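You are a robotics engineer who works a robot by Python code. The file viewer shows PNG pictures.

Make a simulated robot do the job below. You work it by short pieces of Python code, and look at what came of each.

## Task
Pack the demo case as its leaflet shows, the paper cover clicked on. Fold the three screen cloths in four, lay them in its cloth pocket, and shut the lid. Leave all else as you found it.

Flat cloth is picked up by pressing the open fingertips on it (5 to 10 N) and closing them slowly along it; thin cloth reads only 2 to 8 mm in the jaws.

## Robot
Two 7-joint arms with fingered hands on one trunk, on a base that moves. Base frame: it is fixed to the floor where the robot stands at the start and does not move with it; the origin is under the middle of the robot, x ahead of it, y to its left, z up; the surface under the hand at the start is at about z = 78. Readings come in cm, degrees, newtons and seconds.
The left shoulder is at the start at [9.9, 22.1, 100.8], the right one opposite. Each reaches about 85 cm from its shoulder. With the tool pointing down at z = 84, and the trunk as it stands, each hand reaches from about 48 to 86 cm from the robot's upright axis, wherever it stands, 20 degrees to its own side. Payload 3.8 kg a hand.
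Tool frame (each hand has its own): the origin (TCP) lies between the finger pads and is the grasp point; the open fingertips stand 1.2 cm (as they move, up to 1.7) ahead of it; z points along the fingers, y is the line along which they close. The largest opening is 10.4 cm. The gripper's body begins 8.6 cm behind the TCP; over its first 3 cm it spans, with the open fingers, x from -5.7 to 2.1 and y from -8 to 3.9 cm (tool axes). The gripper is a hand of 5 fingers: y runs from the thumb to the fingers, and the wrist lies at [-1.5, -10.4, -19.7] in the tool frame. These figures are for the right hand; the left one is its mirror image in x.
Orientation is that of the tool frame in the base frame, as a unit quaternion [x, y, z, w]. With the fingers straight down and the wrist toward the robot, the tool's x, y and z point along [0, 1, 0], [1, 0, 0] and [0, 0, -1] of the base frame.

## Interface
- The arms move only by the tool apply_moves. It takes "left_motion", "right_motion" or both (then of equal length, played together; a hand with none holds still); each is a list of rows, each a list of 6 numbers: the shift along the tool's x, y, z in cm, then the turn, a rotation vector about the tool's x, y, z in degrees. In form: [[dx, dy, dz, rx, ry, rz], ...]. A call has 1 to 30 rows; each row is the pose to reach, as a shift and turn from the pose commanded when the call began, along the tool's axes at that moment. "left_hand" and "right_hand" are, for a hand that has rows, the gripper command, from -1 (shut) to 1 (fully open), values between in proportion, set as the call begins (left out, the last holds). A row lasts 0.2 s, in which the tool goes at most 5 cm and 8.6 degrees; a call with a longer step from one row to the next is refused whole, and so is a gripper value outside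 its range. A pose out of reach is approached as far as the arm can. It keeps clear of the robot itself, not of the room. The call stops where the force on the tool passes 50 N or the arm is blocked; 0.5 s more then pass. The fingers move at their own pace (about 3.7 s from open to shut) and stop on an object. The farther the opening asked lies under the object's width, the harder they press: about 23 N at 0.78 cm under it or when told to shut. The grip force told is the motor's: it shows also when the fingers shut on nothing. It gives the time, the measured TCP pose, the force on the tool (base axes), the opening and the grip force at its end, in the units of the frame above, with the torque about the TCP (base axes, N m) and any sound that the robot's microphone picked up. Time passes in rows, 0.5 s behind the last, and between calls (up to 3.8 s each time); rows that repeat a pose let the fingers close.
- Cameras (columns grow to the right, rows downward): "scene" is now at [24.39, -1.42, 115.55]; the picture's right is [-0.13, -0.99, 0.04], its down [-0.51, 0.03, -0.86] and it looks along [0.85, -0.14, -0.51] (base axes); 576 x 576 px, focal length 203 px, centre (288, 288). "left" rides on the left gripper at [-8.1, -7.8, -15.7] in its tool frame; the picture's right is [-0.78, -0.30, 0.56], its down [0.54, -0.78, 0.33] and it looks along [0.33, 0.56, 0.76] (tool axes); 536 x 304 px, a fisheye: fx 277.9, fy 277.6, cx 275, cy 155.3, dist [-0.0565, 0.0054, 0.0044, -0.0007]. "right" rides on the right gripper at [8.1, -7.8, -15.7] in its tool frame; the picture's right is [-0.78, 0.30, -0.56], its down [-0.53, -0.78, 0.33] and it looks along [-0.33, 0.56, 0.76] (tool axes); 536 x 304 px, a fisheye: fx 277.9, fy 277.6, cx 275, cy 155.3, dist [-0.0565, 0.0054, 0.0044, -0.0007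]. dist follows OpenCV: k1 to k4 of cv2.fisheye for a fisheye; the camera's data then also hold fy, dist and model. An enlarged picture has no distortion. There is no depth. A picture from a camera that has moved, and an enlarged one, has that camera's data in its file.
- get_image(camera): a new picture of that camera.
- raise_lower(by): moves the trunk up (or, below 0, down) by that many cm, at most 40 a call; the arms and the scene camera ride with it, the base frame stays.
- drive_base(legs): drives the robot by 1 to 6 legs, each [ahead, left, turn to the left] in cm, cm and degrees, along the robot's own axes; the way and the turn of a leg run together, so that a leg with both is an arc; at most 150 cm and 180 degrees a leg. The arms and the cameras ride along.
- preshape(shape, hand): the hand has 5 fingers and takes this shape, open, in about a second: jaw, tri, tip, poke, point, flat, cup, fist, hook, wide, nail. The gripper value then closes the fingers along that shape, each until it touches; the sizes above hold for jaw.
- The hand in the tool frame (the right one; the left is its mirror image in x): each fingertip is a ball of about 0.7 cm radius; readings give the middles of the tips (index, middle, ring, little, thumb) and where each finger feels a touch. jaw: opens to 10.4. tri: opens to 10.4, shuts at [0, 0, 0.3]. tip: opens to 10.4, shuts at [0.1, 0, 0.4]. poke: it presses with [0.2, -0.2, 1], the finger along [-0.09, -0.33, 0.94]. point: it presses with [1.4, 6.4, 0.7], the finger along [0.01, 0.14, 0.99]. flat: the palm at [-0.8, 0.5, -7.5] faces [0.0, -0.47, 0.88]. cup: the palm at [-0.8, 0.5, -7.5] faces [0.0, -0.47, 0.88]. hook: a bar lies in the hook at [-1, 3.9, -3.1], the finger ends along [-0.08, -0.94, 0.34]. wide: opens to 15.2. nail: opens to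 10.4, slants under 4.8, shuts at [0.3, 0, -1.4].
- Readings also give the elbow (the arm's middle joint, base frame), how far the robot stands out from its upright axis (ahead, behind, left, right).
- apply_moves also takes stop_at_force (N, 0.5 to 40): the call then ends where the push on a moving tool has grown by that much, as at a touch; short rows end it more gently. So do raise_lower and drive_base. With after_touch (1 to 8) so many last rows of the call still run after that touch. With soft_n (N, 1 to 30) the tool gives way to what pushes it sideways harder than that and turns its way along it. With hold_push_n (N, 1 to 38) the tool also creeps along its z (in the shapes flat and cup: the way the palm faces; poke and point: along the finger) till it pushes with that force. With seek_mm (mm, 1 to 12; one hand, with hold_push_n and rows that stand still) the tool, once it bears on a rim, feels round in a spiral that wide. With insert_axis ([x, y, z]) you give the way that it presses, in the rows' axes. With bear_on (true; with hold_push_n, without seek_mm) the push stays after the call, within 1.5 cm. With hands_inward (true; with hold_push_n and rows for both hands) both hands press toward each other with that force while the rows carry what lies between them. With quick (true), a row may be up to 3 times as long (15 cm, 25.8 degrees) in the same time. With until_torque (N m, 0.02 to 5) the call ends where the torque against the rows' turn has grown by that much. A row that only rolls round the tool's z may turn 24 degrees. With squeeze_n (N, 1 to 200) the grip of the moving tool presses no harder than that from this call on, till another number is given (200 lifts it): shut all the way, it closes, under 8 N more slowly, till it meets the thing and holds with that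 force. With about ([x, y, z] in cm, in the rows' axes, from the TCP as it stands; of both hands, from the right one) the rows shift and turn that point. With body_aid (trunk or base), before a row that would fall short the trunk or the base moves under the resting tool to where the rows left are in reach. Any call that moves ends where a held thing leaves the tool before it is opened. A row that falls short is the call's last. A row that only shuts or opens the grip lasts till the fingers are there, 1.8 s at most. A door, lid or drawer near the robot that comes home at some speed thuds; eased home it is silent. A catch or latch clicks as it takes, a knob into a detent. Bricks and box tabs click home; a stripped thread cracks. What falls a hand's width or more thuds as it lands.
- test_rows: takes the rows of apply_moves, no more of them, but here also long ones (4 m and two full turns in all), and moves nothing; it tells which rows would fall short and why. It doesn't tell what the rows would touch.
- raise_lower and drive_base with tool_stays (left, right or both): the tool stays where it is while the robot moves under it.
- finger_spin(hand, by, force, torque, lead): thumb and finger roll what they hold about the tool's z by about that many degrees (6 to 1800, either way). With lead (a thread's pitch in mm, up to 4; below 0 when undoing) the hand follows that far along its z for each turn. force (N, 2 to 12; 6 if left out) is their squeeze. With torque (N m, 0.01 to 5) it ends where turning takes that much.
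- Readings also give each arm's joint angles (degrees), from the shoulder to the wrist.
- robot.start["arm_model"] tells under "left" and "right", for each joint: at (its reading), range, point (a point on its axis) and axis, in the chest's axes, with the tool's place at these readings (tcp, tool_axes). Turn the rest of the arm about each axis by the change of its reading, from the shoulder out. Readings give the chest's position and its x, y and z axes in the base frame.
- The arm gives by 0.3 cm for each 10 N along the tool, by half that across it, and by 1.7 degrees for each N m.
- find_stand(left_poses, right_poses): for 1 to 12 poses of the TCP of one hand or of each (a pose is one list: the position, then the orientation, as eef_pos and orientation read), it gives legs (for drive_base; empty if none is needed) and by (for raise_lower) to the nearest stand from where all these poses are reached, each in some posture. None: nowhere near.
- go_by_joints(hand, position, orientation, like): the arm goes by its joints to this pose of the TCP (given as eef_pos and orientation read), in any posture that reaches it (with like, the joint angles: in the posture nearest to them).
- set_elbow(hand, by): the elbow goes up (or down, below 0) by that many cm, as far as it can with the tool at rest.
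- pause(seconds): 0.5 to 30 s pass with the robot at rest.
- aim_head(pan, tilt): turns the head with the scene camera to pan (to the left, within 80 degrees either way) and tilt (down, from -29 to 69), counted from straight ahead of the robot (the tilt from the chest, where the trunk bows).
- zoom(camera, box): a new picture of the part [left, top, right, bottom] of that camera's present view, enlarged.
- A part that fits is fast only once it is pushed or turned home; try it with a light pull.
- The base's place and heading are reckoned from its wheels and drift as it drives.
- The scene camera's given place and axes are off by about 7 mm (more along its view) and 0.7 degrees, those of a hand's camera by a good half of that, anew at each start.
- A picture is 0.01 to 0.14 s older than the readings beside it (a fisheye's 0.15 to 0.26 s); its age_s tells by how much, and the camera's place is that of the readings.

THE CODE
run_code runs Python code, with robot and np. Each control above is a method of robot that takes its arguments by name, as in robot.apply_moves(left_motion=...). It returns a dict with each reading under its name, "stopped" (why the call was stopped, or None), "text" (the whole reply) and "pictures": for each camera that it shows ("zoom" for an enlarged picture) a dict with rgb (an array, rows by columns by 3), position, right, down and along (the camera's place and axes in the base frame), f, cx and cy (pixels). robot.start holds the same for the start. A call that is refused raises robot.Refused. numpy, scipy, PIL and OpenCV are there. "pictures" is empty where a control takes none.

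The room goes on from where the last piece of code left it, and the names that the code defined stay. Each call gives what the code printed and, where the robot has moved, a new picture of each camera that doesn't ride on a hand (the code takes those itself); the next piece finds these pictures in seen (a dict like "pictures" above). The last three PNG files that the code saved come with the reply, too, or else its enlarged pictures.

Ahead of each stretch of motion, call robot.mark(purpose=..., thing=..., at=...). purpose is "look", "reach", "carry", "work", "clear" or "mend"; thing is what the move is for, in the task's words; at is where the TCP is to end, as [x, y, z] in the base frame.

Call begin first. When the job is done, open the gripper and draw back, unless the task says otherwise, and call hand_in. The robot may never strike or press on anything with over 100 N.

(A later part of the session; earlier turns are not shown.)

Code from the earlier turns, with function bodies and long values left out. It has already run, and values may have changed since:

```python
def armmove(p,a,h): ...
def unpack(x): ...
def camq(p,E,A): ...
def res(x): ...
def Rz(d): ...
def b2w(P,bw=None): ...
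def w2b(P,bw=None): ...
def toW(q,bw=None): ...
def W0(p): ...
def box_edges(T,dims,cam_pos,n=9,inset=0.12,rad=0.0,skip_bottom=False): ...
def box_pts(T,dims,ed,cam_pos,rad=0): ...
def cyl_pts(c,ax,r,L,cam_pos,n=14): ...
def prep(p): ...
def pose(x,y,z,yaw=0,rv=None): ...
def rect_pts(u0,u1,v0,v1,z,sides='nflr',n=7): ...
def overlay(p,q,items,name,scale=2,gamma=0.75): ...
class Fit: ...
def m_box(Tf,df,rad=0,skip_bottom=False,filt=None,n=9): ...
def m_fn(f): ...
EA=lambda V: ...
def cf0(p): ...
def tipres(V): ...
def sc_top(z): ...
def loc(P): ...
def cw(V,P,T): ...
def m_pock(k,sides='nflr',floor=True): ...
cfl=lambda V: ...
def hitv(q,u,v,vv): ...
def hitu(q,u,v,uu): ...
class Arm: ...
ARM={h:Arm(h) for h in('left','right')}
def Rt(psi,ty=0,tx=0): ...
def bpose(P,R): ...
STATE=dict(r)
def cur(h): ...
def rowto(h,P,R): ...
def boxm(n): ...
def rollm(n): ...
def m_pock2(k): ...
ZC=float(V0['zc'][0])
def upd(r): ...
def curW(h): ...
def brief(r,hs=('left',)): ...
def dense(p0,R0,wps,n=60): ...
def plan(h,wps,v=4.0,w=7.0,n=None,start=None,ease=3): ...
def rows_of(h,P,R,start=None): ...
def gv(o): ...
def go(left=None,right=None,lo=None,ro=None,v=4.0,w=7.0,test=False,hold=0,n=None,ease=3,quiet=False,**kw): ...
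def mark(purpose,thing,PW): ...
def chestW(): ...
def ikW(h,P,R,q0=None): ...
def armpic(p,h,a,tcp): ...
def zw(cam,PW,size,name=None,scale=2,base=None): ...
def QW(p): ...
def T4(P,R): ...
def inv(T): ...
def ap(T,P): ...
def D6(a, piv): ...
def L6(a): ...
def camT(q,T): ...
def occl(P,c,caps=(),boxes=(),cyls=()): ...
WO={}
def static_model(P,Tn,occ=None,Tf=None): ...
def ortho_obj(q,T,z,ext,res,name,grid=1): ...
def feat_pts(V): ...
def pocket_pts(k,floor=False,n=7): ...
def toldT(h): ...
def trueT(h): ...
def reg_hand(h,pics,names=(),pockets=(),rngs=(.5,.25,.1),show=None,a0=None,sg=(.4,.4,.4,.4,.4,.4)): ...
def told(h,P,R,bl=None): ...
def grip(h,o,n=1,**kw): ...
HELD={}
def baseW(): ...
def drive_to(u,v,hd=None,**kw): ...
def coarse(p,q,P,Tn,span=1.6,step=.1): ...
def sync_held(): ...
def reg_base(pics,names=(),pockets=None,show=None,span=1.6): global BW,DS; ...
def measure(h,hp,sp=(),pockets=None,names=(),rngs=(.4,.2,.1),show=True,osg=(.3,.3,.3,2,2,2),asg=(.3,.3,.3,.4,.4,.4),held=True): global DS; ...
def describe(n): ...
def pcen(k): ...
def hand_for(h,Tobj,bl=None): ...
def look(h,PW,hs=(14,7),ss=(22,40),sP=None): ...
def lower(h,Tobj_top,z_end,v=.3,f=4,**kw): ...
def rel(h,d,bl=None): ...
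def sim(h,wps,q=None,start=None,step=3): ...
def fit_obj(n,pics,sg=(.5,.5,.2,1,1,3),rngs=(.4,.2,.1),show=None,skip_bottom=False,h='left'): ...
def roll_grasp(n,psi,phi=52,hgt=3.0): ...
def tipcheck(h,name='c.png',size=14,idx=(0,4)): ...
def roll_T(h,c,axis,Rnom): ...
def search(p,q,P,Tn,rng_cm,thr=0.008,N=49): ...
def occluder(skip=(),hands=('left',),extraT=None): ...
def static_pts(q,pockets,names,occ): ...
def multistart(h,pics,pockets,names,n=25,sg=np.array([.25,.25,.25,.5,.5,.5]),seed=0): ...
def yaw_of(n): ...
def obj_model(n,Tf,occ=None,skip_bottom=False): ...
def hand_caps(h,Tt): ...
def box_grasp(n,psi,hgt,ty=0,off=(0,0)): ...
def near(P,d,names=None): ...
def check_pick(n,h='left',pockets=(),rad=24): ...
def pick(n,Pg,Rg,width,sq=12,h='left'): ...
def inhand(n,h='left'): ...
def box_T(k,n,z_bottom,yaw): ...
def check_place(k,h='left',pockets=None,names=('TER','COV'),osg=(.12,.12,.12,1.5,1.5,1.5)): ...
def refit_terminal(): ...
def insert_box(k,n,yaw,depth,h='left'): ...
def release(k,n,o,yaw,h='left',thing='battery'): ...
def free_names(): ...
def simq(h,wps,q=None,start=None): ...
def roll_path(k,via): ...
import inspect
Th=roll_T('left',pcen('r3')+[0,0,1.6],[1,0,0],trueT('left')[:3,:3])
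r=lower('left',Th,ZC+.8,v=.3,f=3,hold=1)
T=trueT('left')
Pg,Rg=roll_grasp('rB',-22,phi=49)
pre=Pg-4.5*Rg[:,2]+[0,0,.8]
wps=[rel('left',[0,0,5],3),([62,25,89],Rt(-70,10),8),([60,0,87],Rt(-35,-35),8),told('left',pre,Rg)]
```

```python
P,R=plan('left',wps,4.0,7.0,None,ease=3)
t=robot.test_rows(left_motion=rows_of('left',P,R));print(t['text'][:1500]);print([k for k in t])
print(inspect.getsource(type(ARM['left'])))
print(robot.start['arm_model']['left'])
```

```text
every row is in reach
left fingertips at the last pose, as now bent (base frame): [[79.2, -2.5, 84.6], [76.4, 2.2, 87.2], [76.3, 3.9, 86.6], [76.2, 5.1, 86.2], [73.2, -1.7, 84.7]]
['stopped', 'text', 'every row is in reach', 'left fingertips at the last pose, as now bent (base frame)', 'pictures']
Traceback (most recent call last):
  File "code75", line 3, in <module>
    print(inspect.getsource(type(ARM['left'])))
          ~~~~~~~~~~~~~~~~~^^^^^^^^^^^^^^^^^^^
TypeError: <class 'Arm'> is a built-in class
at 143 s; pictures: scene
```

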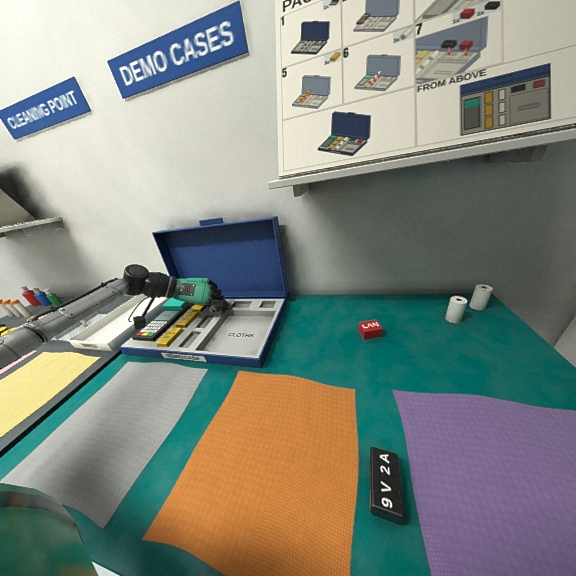

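```python
for j in robot.start['arm_model']['left']['joints'] if 'joints' in robot.start['arm_model']['left'] else robot.start['arm_model']['left'].items(): print(j)
q,e,Pj=ikW('left',*told('left',pre,Rg),[85,50,-50,50,130,-20,-10]);print(q.round(0),e,Pj.round(0))
q,e,Pj=ikW('left',*told('left',Pg,Rg),q);print(q.round(0),e,Pj.round(0))
```

```text
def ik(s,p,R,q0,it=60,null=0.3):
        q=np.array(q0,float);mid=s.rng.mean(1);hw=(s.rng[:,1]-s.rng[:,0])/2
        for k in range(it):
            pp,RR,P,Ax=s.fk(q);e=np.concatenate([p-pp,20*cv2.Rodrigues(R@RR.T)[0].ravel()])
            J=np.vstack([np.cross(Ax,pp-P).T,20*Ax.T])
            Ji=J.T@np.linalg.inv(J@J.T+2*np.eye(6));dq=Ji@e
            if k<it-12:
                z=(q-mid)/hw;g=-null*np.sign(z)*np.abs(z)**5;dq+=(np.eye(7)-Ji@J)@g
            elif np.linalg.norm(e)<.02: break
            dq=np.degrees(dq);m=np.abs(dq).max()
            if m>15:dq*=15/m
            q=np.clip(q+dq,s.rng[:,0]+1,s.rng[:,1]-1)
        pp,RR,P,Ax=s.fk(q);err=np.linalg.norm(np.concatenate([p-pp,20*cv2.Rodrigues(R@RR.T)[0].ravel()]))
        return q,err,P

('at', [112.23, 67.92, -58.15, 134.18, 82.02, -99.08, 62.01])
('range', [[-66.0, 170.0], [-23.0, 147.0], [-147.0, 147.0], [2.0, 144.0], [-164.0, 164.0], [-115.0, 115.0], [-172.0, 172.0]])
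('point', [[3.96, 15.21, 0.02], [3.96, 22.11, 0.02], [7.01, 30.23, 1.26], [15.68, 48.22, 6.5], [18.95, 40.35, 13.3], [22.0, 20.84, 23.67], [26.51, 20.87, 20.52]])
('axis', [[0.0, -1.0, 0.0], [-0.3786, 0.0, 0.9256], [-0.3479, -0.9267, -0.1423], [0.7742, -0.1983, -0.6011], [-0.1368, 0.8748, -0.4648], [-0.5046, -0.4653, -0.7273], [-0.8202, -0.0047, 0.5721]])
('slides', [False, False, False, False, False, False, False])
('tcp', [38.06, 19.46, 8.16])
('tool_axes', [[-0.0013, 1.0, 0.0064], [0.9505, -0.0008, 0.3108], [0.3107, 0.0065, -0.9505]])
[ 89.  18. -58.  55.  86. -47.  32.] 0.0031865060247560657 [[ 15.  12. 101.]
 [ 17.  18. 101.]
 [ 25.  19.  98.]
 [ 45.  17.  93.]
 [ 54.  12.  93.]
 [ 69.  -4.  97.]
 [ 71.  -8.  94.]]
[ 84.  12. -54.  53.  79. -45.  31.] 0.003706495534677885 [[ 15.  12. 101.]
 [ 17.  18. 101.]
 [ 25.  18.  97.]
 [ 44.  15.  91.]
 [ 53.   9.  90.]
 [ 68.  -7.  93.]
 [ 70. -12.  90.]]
at 143 s; pictures: none, as the robot has not moved
```

```python
mark('reach','paper roll',Pg)
wps1=[rel('left',[-.5,0,5],3),([62,25,89],Rt(-70,10),8),([61,2,87.5],Rt(-35,-33))]
go(left=wps1,test=True)
r=go(left=wps1,lo=5.4)
```

```text
17 rows: every row is in reach
left 
t 147.0 stopped: None []
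  left W [60.8   2.06 87.48] F [0.0, 0.0, 0.4] T [0.03, 0.01, 0.02] open 5.24 grip 0.0 elbow [ 35.    38.84 111.  ] q [-22.8, 119.0, 34.0, 104.7, 142.6, -34.4, 0.8]
at 147 s; pictures: scene
```

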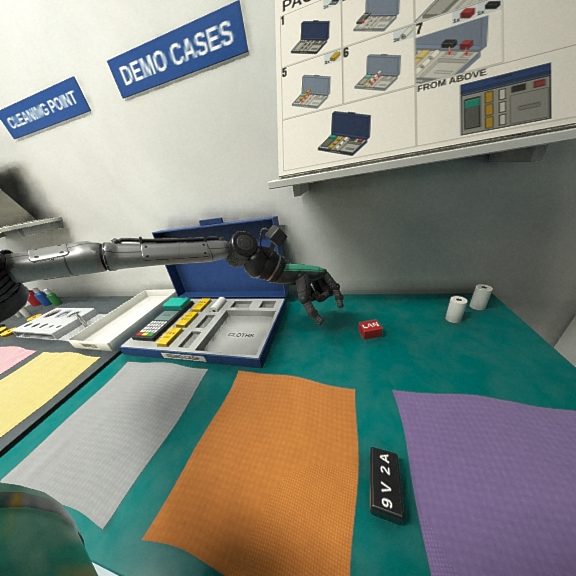

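```python
wps2=[([66,-12,86],Rt(-26,-45),4),told('left',pre,Rg)]
go(left=wps2,test=True)
go(left=wps2+[told('left',Pg,Rg)],test=True)
PgC,RgC=roll_grasp('rC',5,phi=49)
go(left=wps2+[told('left',PgC,RgC)],test=True)
sim('left',wps2,step=2)
```

```text
9 rows: left hand would fall short: row 7, 8, 9 (row 7: joint 1, 2 at its end (1 is at the shoulder); short by 1.4 cm and 0.0 degrees; another posture of the arm reaches the last pose; with body_aid the robot looks for a place from which the rows are in reach)
left 
11 rows: left hand would fall short: row 8, 9, 10, 11 (row 8: joint 1, 2 at its end (1 is at the shoulder); short by 2.6 cm and 1.0 degrees; another posture of the arm reaches the last pose; with body_aid the robot looks for a place from which the rows are in reach)
left 
13 rows: left hand would fall short: row 7, 8, 9, 10, 11, 12, 13 (row 7: joint 1, 2 at its end (1 is at the shoulder); short by 0.7 cm and 0.0 degrees; another posture of the arm reaches the last pose; with body_aid the robot looks for a place from which the rows are in reach)
left 
   [62.2 -1.7 87.1] [-42. 118.  56. 102. 130. -35.  14.] err 0.0 elbow [ 37.  38. 107.] wrist [ 60.  15. 102.]
   [64.9 -9.1 86.3] [-52. 129.  63.  93. 130. -27.  22.] err 0.0 elbow [ 41.  33. 106.] wrist [ 62.   9. 100.]
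   [ 68.6 -16.1  85.6] [-61. 142.  70.  79. 130. -25.  26.] err 0.0 elbow [ 45.  27. 104.] wrist [66.  2. 98.]
   [ 72.2 -21.6  85. ] [-65. 146.  74.  63. 132. -27.  24.] err 10.08 elbow [ 45.  25. 103.] wrist [71.  5. 99.]
   [ 73.  -22.8  84.8] [-65. 146.  74.  61. 133. -27.  23.] err 12.84 elbow [ 45.  25. 103.] wrist [72.  6. 99.]
at 147 s; pictures: scene
```

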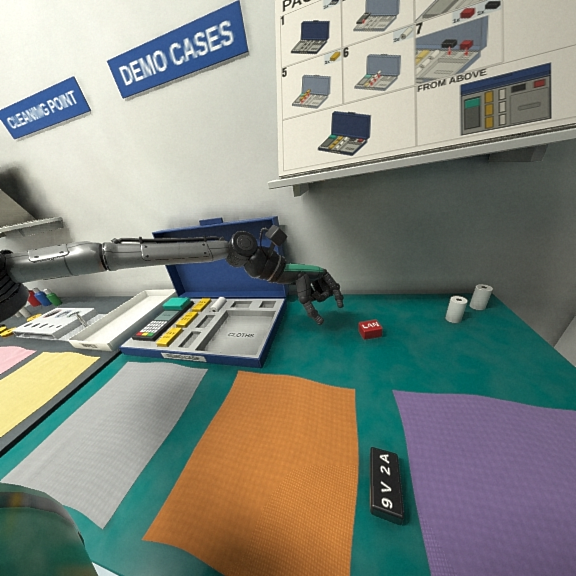

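```python
def fkW(h,q):
    c,Rc=chestW();p,R,P,Ax=ARM[h].fk(np.array(q,float));return Rc@p+c,Rc@R,P@Rc.T+c
q0=np.array(STATE['left_joint angles'],float)
def jpath(h,qa,qb,n=8):
    for s in np.linspace(0,1,n+1):
        q=qa+(qb-qa)*s;p,R,P=fkW(h,q);cam=p+R@np.array([-8.1 if h=='left' else 8.1,-7.8,-15.7])
        print('  ',q.round(0),'tcp',p.round(0),'elb',P[3].round(0),'wr',P[5].round(0),'cam',cam.round(0),'z',R[:,2].round(2))
for P_,R_ in [([61,-8,88],Rt(-28,-42)),([55,-8,88],Rt(-28,-42)),([48,0,88],Rt(-35,-33))]:
    q1,e,Pj=ikW('left',P_,R_,[85,40,-60,80,90,-40,30]);print(P_,e);jpath('left',q0,q1)
```

```text
[61, -8, 88] 0.001902109511263639
   [-23. 119.  34. 105. 143. -34.   1.] tcp [61.  2. 88.] elb [ 35.  39. 111.] wr [ 59.  18. 103.] cam [ 55.   8. 105.] z [-0.31 -0.45 -0.84]
   [-10. 111.  23. 105. 136. -37.   6.] tcp [63.  9. 89.] elb [ 31.  42. 110.] wr [ 59.  24. 104.] cam [ 57.  14. 106.] z [-0.23 -0.49 -0.84]
   [  3. 103.  12. 105. 129. -39.  11.] tcp [64. 14. 89.] elb [ 29.  44. 107.] wr [ 58.  29. 104.] cam [ 57.  19. 106.] z [-0.17 -0.55 -0.82]
   [ 15.  95.   2. 105. 122. -42.  17.] tcp [64. 16. 88.] elb [ 27.  46. 103.] wr [ 57.  31. 102.] cam [ 57.  21. 105.] z [-0.15 -0.61 -0.78]
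   [ 28.  87.  -9. 104. 115. -44.  22.] tcp [64. 15. 86.] elb [28. 45. 99.] wr [ 57.  31. 100.] cam [ 58.  21. 103.] z [-0.16 -0.66 -0.73]
   [ 41.  78. -20. 104. 108. -46.  27.] tcp [64. 11. 85.] elb [29. 44. 96.] wr [58. 28. 98.] cam [ 59.  18. 102.] z [-0.19 -0.7  -0.69]
   [ 54.  70. -31. 104. 101. -49.  32.] tcp [64.  6. 85.] elb [32. 42. 93.] wr [59. 23. 98.] cam [ 59.  14. 102.] z [-0.25 -0.7  -0.67]
   [ 66.  62. -42. 104.  94. -51.  38.] tcp [63. -1. 86.] elb [36. 39. 92.] wr [59. 17. 99.] cam [ 58.   7. 103.] z [-0.3  -0.66 -0.69]
   [ 79.  54. -53. 104.  88. -54.  43.] tcp [61. -8. 88.] elb [39. 35. 93.] wr [ 58.  10. 102.] cam [ 56.  -0. 105.] z [-0.31 -0.59 -0.74]
[55, -8, 88] 0.0026186434659227127
   [-23. 119.  34. 105. 143. -34.   1.] tcp [61.  2. 88.] elb [ 35.  39. 111.] wr [ 59.  18. 103.] cam [ 55.   8. 105.] z [-0.31 -0.45 -0.84]
   [-10. 112.  23. 106. 135. -36.   7.] tcp [62.  8. 88.] elb [ 32.  42. 110.] wr [ 58.  23. 104.] cam [ 56.  13. 106.] z [-0.25 -0.48 -0.84]
   [  3. 105.  12. 108. 128. -38.  14.] tcp [62. 12. 88.] elb [ 29.  44. 108.] wr [ 57.  27. 103.] cam [ 56.  17. 106.] z [-0.21 -0.52 -0.83]
   [ 15.  97.   1. 110. 121. -40.  21.] tcp [62. 13. 87.] elb [ 28.  45. 104.] wr [ 56.  29. 102.] cam [ 56.  18. 105.] z [-0.19 -0.58 -0.79]
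   [ 28.  90. -11. 112. 113. -42.  27.] tcp [61. 12. 86.] elb [ 27.  46. 101.] wr [ 55.  28. 100.] cam [ 55.  18. 104.] z [-0.2  -0.63 -0.75]
   [ 41.  83. -22. 113. 106. -44.  34.] tcp [60.  9. 85.] elb [29. 45. 98.] wr [55. 25. 99.] cam [ 55.  15. 103.] z [-0.23 -0.66 -0.72]
   [ 53.  76. -33. 115.  99. -46.  40.] tcp [59.  4. 86.] elb [31. 43. 95.] wr [55. 21. 99.] cam [ 55.  11. 103.] z [-0.27 -0.67 -0.7 ]
   [ 66.  69. -44. 117.  91. -48.  47.] tcp [57. -2. 87.] elb [34. 41. 94.] wr [ 54.  16. 100.] cam [ 53.   6. 104.] z [-0.3  -0.64 -0.7 ]
   [ 79.  62. -55. 118.  84. -50.  53.] tcp [55. -8. 88.] elb [37. 38. 94.] wr [ 52.  10. 102.] cam [ 50.  -0. 105.] z [-0.31 -0.59 -0.74]
[48, 0, 88] 0.013145849829244237
   [-23. 119.  34. 105. 143. -34.   1.] tcp [61.  2. 88.] elb [ 35.  39. 111.] wr [ 59.  18. 103.] cam [ 55.   8. 105.] z [-0.31 -0.45 -0.84]
   [-10. 114.  23. 108. 137. -36.   6.] tcp [60.  6. 88.] elb [ 32.  41. 111.] wr [ 58.  21. 104.] cam [ 55.  11. 106.] z [-0.28 -0.44 -0.85]
   [  2. 110.  13. 112. 131. -38.  11.] tcp [59.  9. 88.] elb [ 30.  43. 110.] wr [ 56.  24. 105.] cam [ 53.  13. 106.] z [-0.26 -0.44 -0.86]
   [ 14. 105.   2. 116. 125. -40.  16.] tcp [58. 10. 88.] elb [ 28.  44. 108.] wr [ 54.  25. 104.] cam [ 52.  15. 106.] z [-0.26 -0.46 -0.85]
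   [ 27. 101.  -9. 119. 120. -42.  21.] tcp [56. 10. 88.] elb [ 26.  45. 106.] wr [ 52.  25. 104.] cam [ 51.  15. 106.] z [-0.26 -0.48 -0.83]
   [ 39.  96. -19. 123. 114. -44.  26.] tcp [55.  9. 87.] elb [ 26.  46. 104.] wr [ 51.  24. 103.] cam [ 49.  14. 105.] z [-0.28 -0.5  -0.82]
   [ 52.  92. -30. 126. 108. -46.  31.] tcp [53.  6. 87.] elb [ 27.  46. 102.] wr [ 50.  22. 103.] cam [ 47.  12. 105.] z [-0.3  -0.5  -0.81]
   [ 64.  87. -41. 130. 103. -48.  36.] tcp [50.  3. 88.] elb [ 28.  45. 100.] wr [ 48.  19. 103.] cam [ 45.   9. 105.] z [-0.31 -0.48 -0.82]
   [ 77.  82. -51. 134.  97. -50.  41.] tcp [48. -0. 88.] elb [30. 44. 99.] wr [ 46.  16. 104.] cam [ 43.   6. 106.] z [-0.31 -0.45 -0.84]
at 147 s; pictures: none, as the robot has not moved
```

```python
P_,R_=[58,-8,89],Rt(-28,-42)
q1,e,Pj=ikW('left',P_,R_,[79,58,-54,111,86,-52,48]);print(q1.round(0),Pj[3])
bp=bpose(P_,R_);print(bp)
r=upd(robot.go_by_joints(hand='left',position=list(bp[:3]),orientation=list(bp[3:]),like=[float(x) for x in q1]));brief(r)
go(left=[told('left',pre,Rg)],test=True);sim('left',[told('left',pre,Rg)])
```

```text
[ 77.  57. -50. 111.  85. -55.  48.] [38.61 36.16 93.13]
[58.07115017382616, 8.151285543579917, 89.0, 0.7259927494576185, 0.5869471360128309, -0.2786825062132571, 0.2253078959823663]
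t 150.5 stopped: None []
  left W [58.02 -8.08 88.93] F [-0.3, -0.1, 0.3] T [0.04, -0.01, 0.05] open 5.24 grip 0.1 elbow [38.63 35.85 92.6 ] q [74.8, 55.4, -47.7, 111.0, 84.4, -55.8, 48.0]
8 rows: every row is in reach
left 
   [ 63.  -13.   87.6] [ 77.  42. -49.  97.  80. -55.  46.] err 0.0 elbow [41. 30. 91.] wrist [ 60.   5. 101.]
   [ 70.5 -20.3  85.5] [ 82.  23. -50.  68.  77. -52.  37.] err 0.0 elbow [44. 20. 91.] wrist [67. -2. 98.]
   [ 73.  -22.8  84.8] [ 85.  15. -49.  55.  78. -51.  31.] err 0.0 elbow [44. 16. 91.] wrist [69. -4. 97.]
at 150 s; pictures: scene
```

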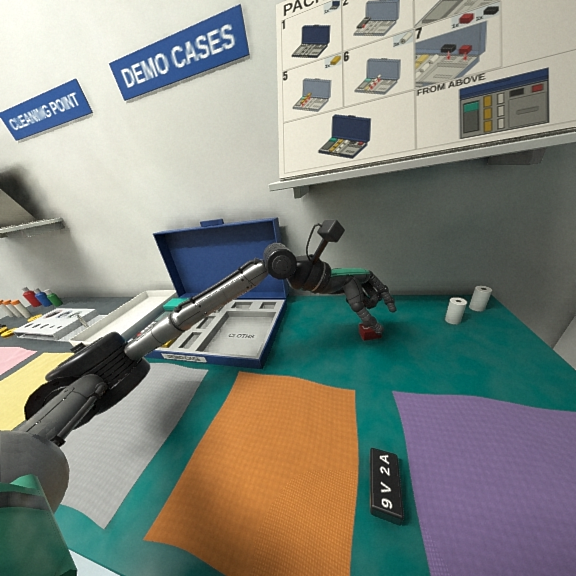

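```python
r=go(left=[told('left',pre,Rg)],hold=2)
G,hp,sp=check_pick('rB');G.show(hp[0],'a.png');G.show(sp[0],'b.png');describe('rB');describe('rC')
```

```text
t 152.5 stopped: None [('left_mean force', [0.05, -0.15, 0.36]), ('right_mean force', [-0.07, 0.24, -0.18])]
  left W [ 72.96 -22.67  84.92] F [-0.2, -0.1, 0.6] T [0.07, 0.01, 0.04] open 5.24 grip 0.1 elbow [44.51 16.8  92.3 ] q [87.0, 16.6, -53.0, 55.3, 81.7, -49.2, 31.3]
multistart [(118, [0.07, 0.1, 0.34, 0.11, -0.2, -0.1]), (118, [0.07, 0.1, 0.34, 0.11, -0.2, -0.1])] worst 118
a [ 0.07  0.1   0.34  0.13 -0.21 -0.11] +- [0.01 0.02 0.03 0.12 0.14 0.07]
s [-0.02  0.03  0.01 -0.04  0.04  0.01] +- [0.07 0.06 0.06 0.07 0.06 0.06]
[('l:rC', 39, 0.014), ('l:rB', 34, 0.006), ('l:rC', 29, 0.011), ('l:rB', 34, 0.011), ('s:rC', 8, 0.01), ('s:rB', 39, 0.005)]
rB at [ 71.63 -25.84  80.87] yaw 0.00 pitch 90.00 roll 0.00
rC at [ 76.89 -32.96  80.87] yaw 0.00 pitch 90.00 roll 0.00
at 153 s; pictures: scene, a.png, b.png
```

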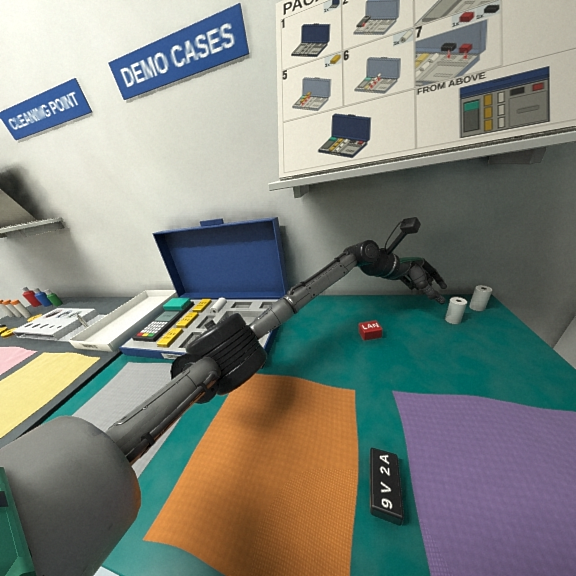

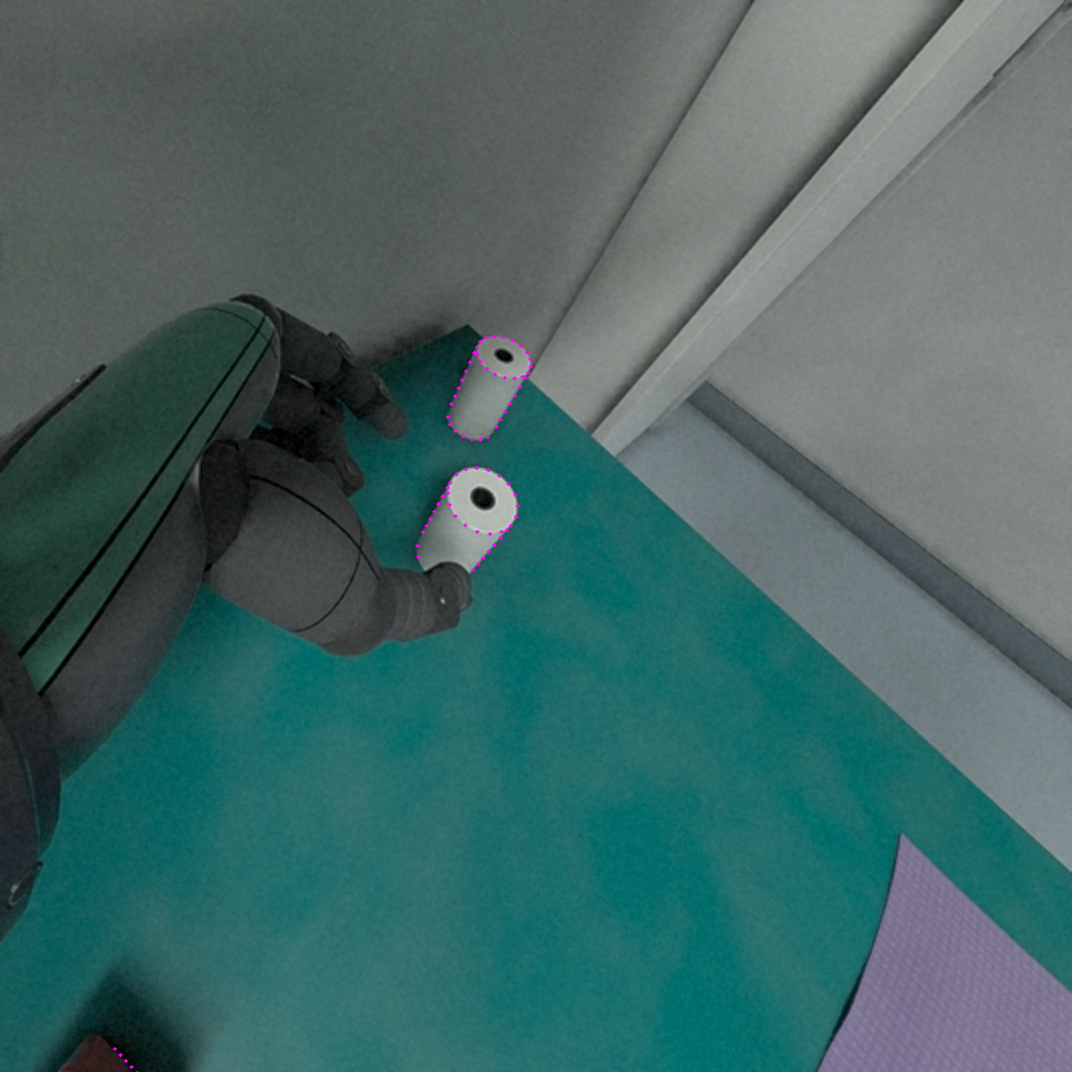

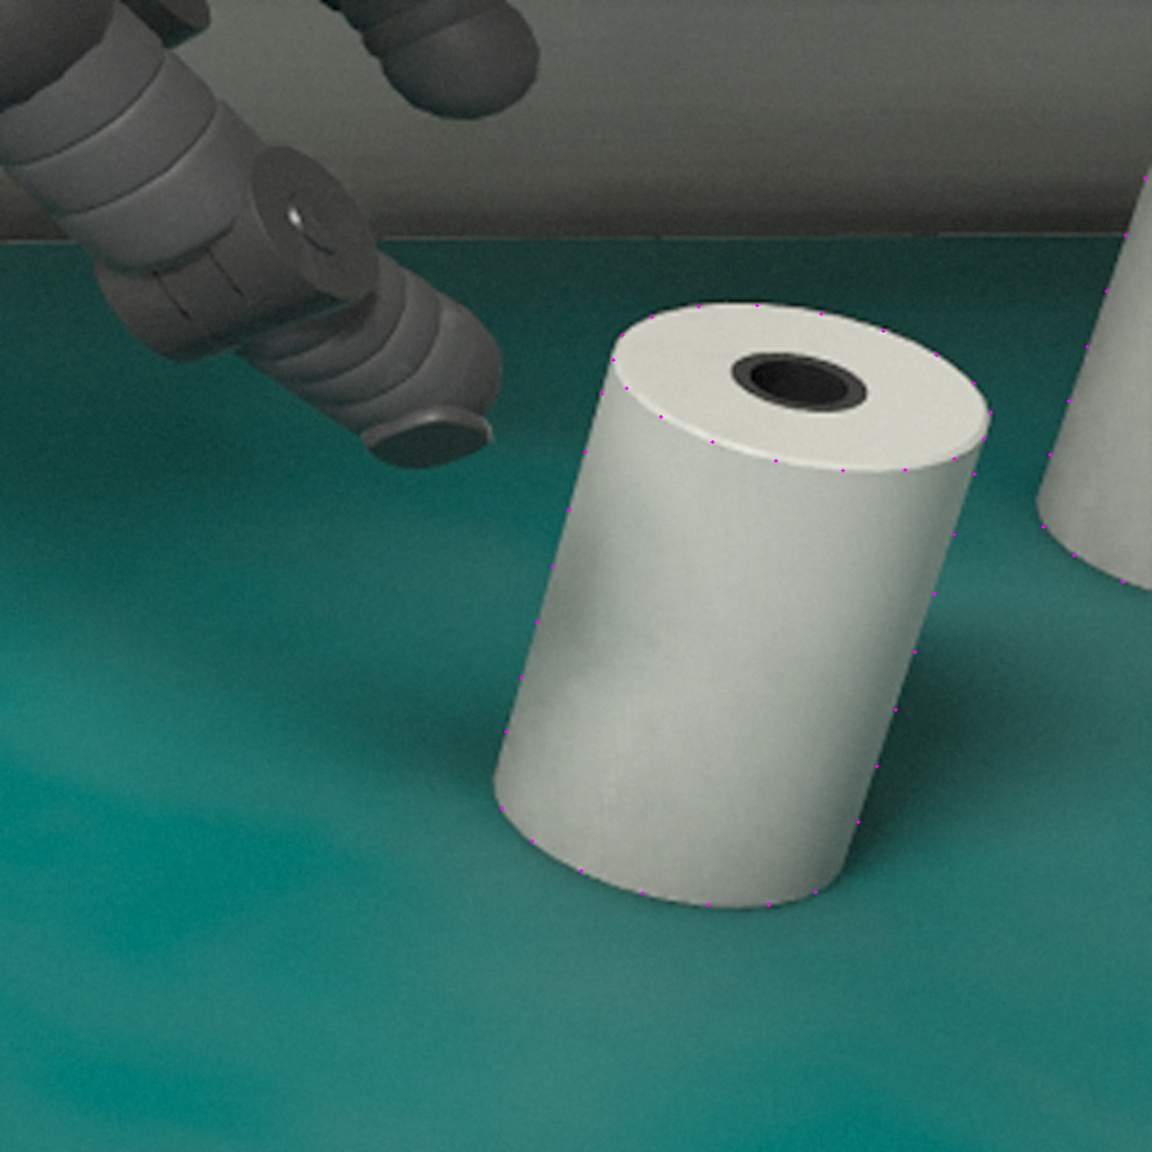

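```python
Pg,Rg=roll_grasp('rB',-22,phi=49);Pg=Pg+.07*Rg[:,1]
r=go(left=[told('left',Pg,Rg)],v=1.2,stop_at_force=4)
assert not r['stopped']
r=grip('left',2.0,squeeze_n=9)
HELD['left']=('rB',inv(trueT('left'))@WO['rB']['T']);G=inhand('rB')
via=[rel('left',[-.5,.5,2.5],2),([61,-8,87],Rt(-35,-38),8),([58,14,88],Rt(-58,-5),8)]
wps=roll_path('r2',via);go(left=wps,test=True);q=sim('left',wps)
```

```text
t 155.1 stopped: None []
  left W [ 71.88 -25.73  81.06] F [-0.2, -0.1, 0.6] T [0.07, 0.02, 0.04] open 5.24 grip 0.1 elbow [43.7  15.06 90.41] q [83.3, 12.9, -54.0, 53.8, 78.8, -43.1, 32.1]
t 156.4 stopped: None [('left_mean force', [-0.31, 0.0, 0.57]), ('left_touch', [[-0.01, 1.3, 0.35], None, None, None, [-0.05, -1.51, 0.16]]), ('right_mean force', [-0.1, 0.2, -0.15])]
  left W [ 71.88 -25.73  81.06] F [-0.2, -0.1, 0.5] T [0.06, 0.0, 0.06] open 2.72 grip 9.4 elbow [43.7  15.06 90.32] q [83.3, 13.0, -54.0, 53.9, 78.7, -43.1, 32.1]
  tips [[0.02, 1.94, 0.43], [0.8, -0.44, -5.19], [2.58, -0.67, -6.04], [3.62, -0.79, -6.56], [0.0, -2.04, 0.2]]
a [ 0.08  0.1   0.34  0.13 -0.21 -0.11] +- [0.05 0.05 0.05 0.05 0.05 0.05]
s [-0.03  0.01  0.01 -0.05  0.05 -0.01] +- [0.07 0.07 0.07 0.07 0.06 0.07]
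o [-0.01 -0.11 -0.22 -0.    0.35 -0.05] +- [0.04 0.03 0.02 0.01 0.33 0.3 ]
[('l:rB', 28, 0.005), ('s:rB', 35, 0.004)]
in hand [0.19 0.02 0.6 ]
rB at [ 71.86 -25.94  80.86] yaw -9.02 pitch 89.65 roll 0.05
23 rows: every row is in reach
left 
   [ 68.7 -20.7  84.5] [ 81.  24. -51.  73.  76. -51.  38.] err 0.0 elbow [44. 21. 90.] wrist [66. -2. 97.]
   [ 63.  -10.9  86.3] [ 76.  42. -47.  94.  83. -60.  34.] err 0.0 elbow [41. 30. 90.] wrist [ 62.   6. 101.]
   [59.9 -0.  87.4] [ 75.  60. -44. 105.  94. -67.  17.] err 0.0 elbow [38. 38. 94.] wrist [ 59.  15. 104.]
   [58.7 10.8 87.8] [ 70.  76. -38. 111. 101. -70.  -7.] err 0.0 elbow [32. 43. 97.] wrist [ 56.  22. 107.]
   [59.1 20.  87.5] [ 70.  95. -44. 113. 113. -59. -38.] err 0.01 elbow [ 25.  46. 103.] wrist [ 54.  30. 107.]
   [60.4 28.1 86.9] [ 98. 105. -75. 110. 120. -55. -72.] err 0.01 elbow [ 20.  47. 103.] wrist [ 52.  38. 105.]
   [62.2 36.5 85.6] [ 117.  109.  -95.  100.  128.  -58. -108.] err 0.02 elbow [ 18.  48. 100.] wrist [ 51.  47. 102.]
   [63.8 38.8 83.1] [ 117.  106. -100.   92.  132.  -57. -117.] err 0.0 elbow [ 19.  48. 100.] wrist [52. 49. 99.]
at 156 s; pictures: scene, 490_zoom.png, 491_zoom.png
```

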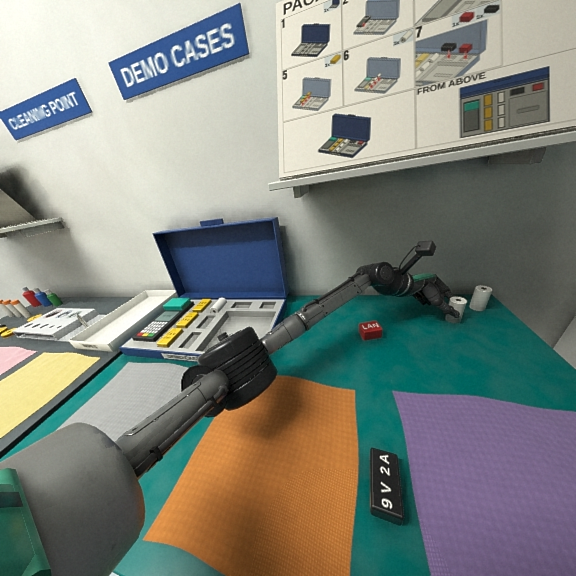

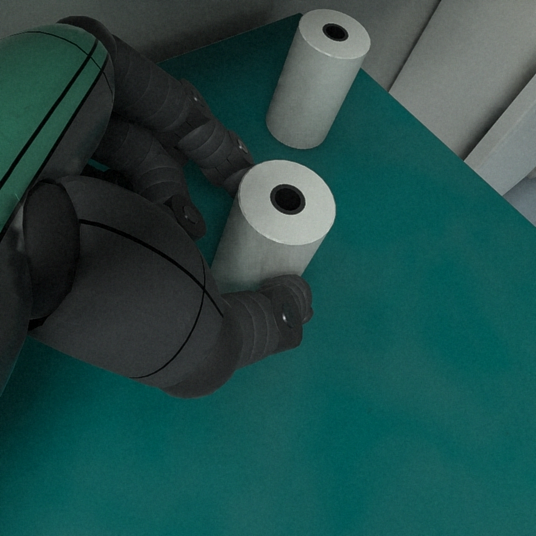

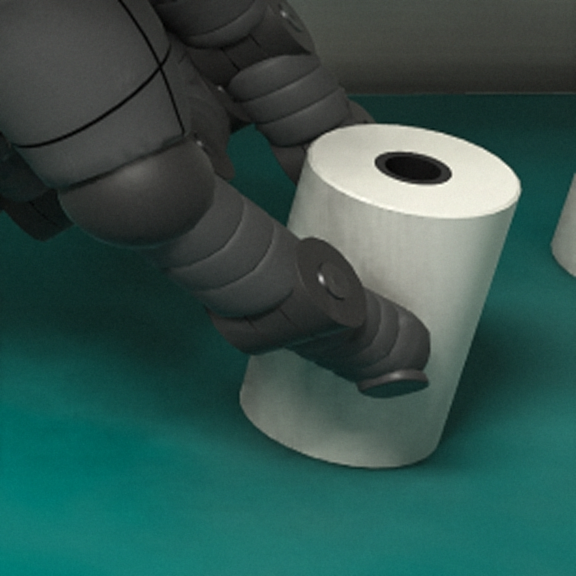

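```python
mark('carry','paper roll',wps[-1][0]-[0,0,1.2])
r=go(left=wps,hold=2)
sync_held();G=check_place('r2')
```

```text
t 161.8 stopped: None [('left_mean force', [-0.19, 0.45, -0.3]), ('left_touch', [[0.04, 1.38, 0.41], None, None, None, [0.03, -1.54, 0.25]]), ('right_mean force', [-0.01, 0.1, 0.13])]
  left W [63.7  38.84 83.04] F [-0.3, 0.5, -0.3] T [-0.06, -0.03, -0.02] open 2.7 grip 8.9 elbow [ 19.55  47.41 104.02] q [84.0, 107.1, -75.7, 92.6, 145.6, -51.5, -124.3]
multistart [(305, [0.12, 0.23, 0.36, -0.3, -0.58, 0.47]), (199, [0.13, 0.21, 0.31, 0.07, -0.43, 0.54])] worst 89
a [ 0.13  0.24  0.36 -0.3  -0.59  0.5 ] +- [0.01 0.   0.01 0.02 0.04 0.03]
s [ 0.01  0.02  0.02 -0.06 -0.02  0.04] +- [0.04 0.04 0.05 0.03 0.04 0.04]
o [ 0.06  0.05 -0.01 -0.    0.41 -0.33] +- [0.02 0.01 0.01 0.01 0.29 0.31]
[('l:r1', 28, 0.022), ('l:r2', 16, 0.013), ('l:P', 3, 0.393), ('l:L', 17, 0.048), ('l:C', 41, 0.077), ('l:TER', 79, 0.012), ('l:COV', 49, 0.041), ('l:B3', 46, 0.021), ('l:B2', 48, 0.032), ('l:B1', 52, 0.016), ('l:rB', 28, 0.03), ('l:r1', 20, 0.032), ('l:r2', 16, 0.006), ('l:P', 3, 0.027), ('l:L', 17, 0.025), ('l:C', 13, 0.011), ('l:B3', 27, 0.006), ('l:B2', 48, 0.022), ('l:B1', 31, 0.016), ('l:rB', 28, 0.018), ('s:r1', 13, 0.027), ('s:r2', 18, 0.016), ('s:C', 8, 0.011), ('s:B3', 4, 0.044), ('s:rA', 6, 0.041), ('s:rB', 22, 0.008), ('s:r1', 28, 0.005), ('s:r2', 19, 0.008), ('s:P', 28, 0.009), ('s:C', 31, 0.009), ('s:TER', 28, 0.008), ('s:B3', 8, 0.033), ('s:B2', 9, 0.011), ('s:B1', 38, 0.029), ('s:rA', 19, 0.094), ('s:rB', 22, 0.01)]
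in hand [0.18 0.02 0.52]
rB at [64.31 39.06 83.13] yaw -178.89 pitch -0.43 roll 67.96
pocket [64.42 38.89 80.99]
at 162 s; pictures: scene, a.png, b.png
```

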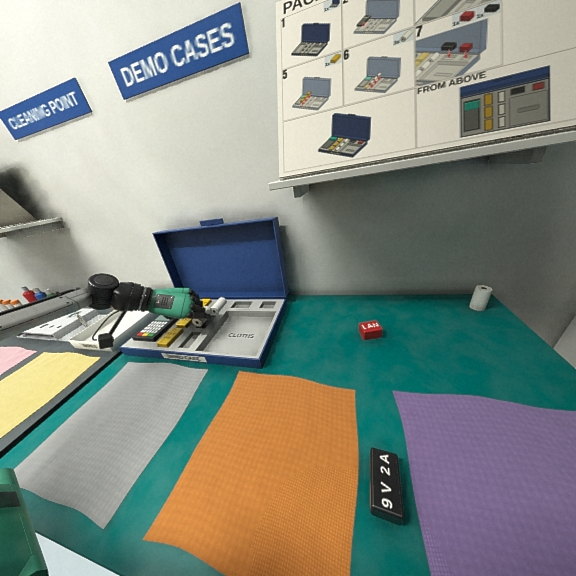

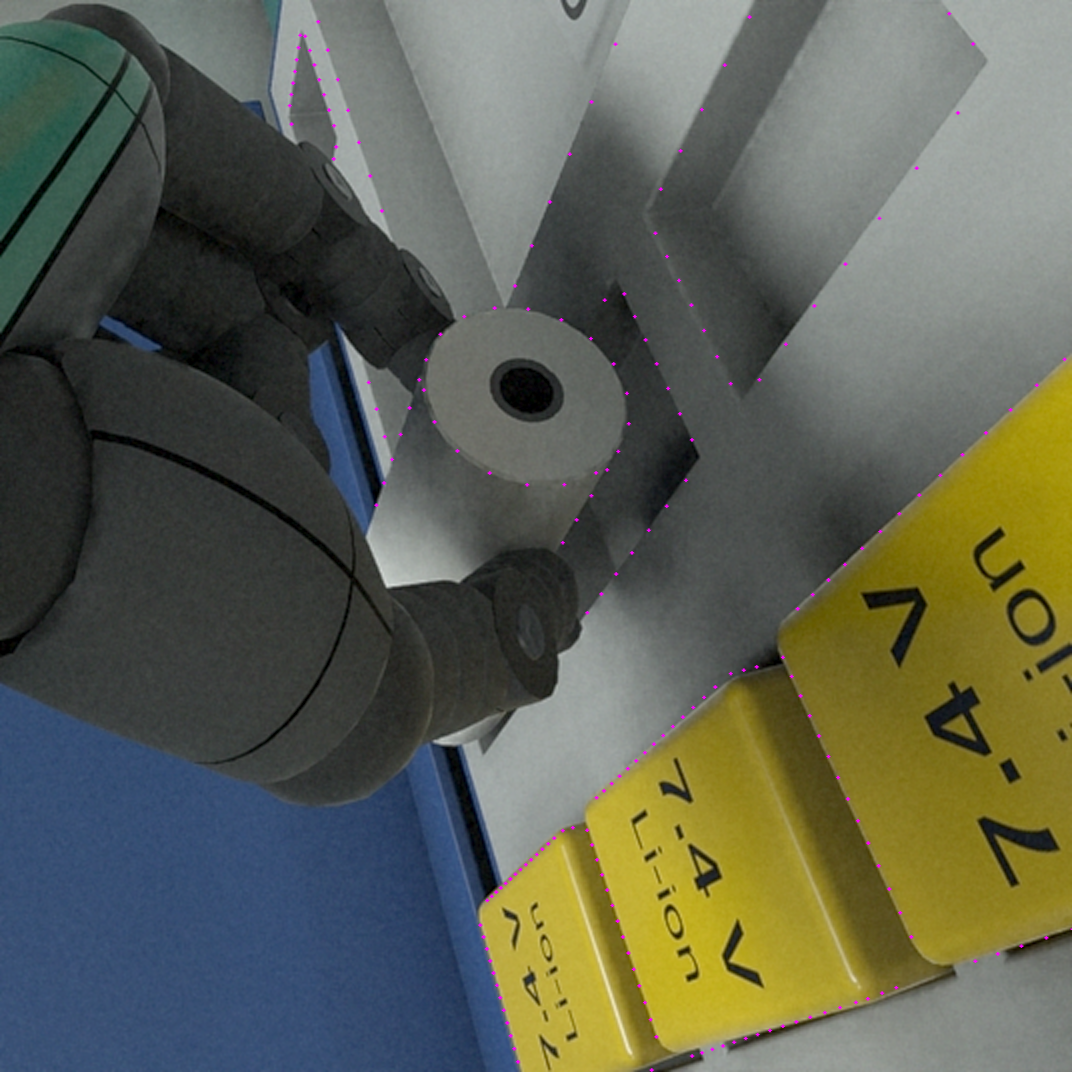

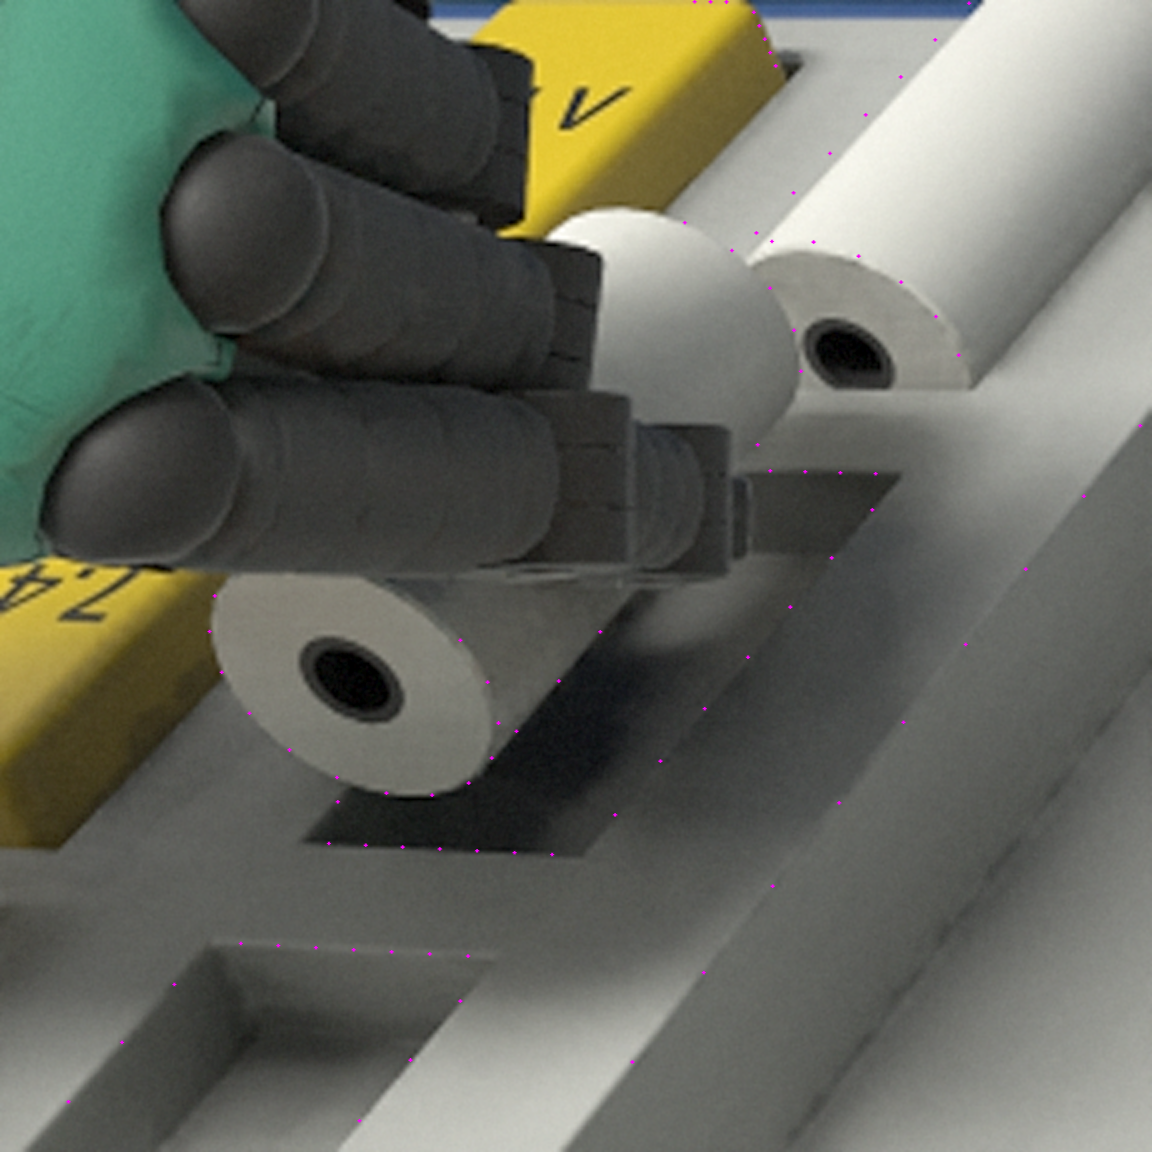

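```python
Th=roll_T('left',pcen('r2')+[0,0,1.7],[1,0,0],trueT('left')[:3,:3]);print(hand_for('left',Th)[0])
r=lower('left',Th,ZC+.85,v=.3,f=3,hold=2)
sync_held();G=check_place('r2')
```

```text
[63.81 38.68 82.61]
t 164.1 stopped: stopped in row 8 (left hand): the force on the tool changed by as much as was asked; the commanded pose now lies on the row's line, as far along as the tool got [('left_mean force', [-0.62, 0.26, 2.46]), ('left_touch', [[-0.08, 1.35, 0.43], None, None, None, [0.02, -1.69, 0.38]]), ('right_mean force', [0.0, 0.13, 0.14])]
  left W [63.78 38.61 81.92] F [-0.1, 0.3, 2.0] T [0.0, 0.02, -0.02] open 2.58 grip 9.1 elbow [ 20.16  47.35 103.72] q [83.7, 105.9, -76.8, 91.6, 146.1, -51.5, -125.8]
multistart [(277, [0.15, 0.24, 0.28, -0.25, -0.57, 0.53]), (234, [0.15, 0.23, 0.25, -0.05, -0.52, 0.55])] worst 109
a [ 0.16  0.24  0.27 -0.23 -0.58  0.55] +- [0.01 0.   0.01 0.03 0.04 0.03]
s [ 0.03  0.02  0.01 -0.06 -0.01  0.07] +- [0.04 0.05 0.05 0.04 0.04 0.04]
o [-0.04  0.03  0.03  0.   -1.87  0.09] +- [0.02 0.02 0.02 0.01 0.34 0.47]
[('l:r1', 28, 0.027), ('l:r2', 10, 0.058), ('l:P', 10, 0.326), ('l:L', 11, 0.049), ('l:C', 38, 0.074), ('l:TER', 59, 0.011), ('l:COV', 34, 0.057), ('l:B3', 44, 0.016), ('l:B2', 47, 0.037), ('l:B1', 52, 0.013), ('l:rB', 18, 0.04), ('l:r1', 20, 0.034), ('l:r2', 10, 0.013), ('l:P', 10, 0.028), ('l:L', 11, 0.022), ('l:C', 10, 0.012), ('l:B3', 26, 0.008), ('l:B2', 46, 0.019), ('l:B1', 33, 0.012), ('l:rB', 18, 0.016), ('s:r1', 13, 0.032), ('s:r2', 12, 0.04), ('s:C', 8, 0.012), ('s:B3', 4, 0.037), ('s:rA', 5, 0.039), ('s:rB', 11, 0.013), ('s:r1', 28, 0.012), ('s:r2', 12, 0.019), ('s:P', 28, 0.008), ('s:C', 31, 0.011), ('s:TER', 15, 0.009), ('s:B3', 10, 0.027), ('s:B2', 6, 0.004), ('s:B1', 38, 0.028), ('s:rA', 19, 0.09), ('s:rB', 11, 0.018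)]
in hand [ 0.23 -0.02  0.54]
rB at [64.46 38.86 81.93] yaw 178.69 pitch -0.50 roll 67.88
pocket [64.42 38.89 80.99]
at 164 s; pictures: scene, a.png, b.png
```

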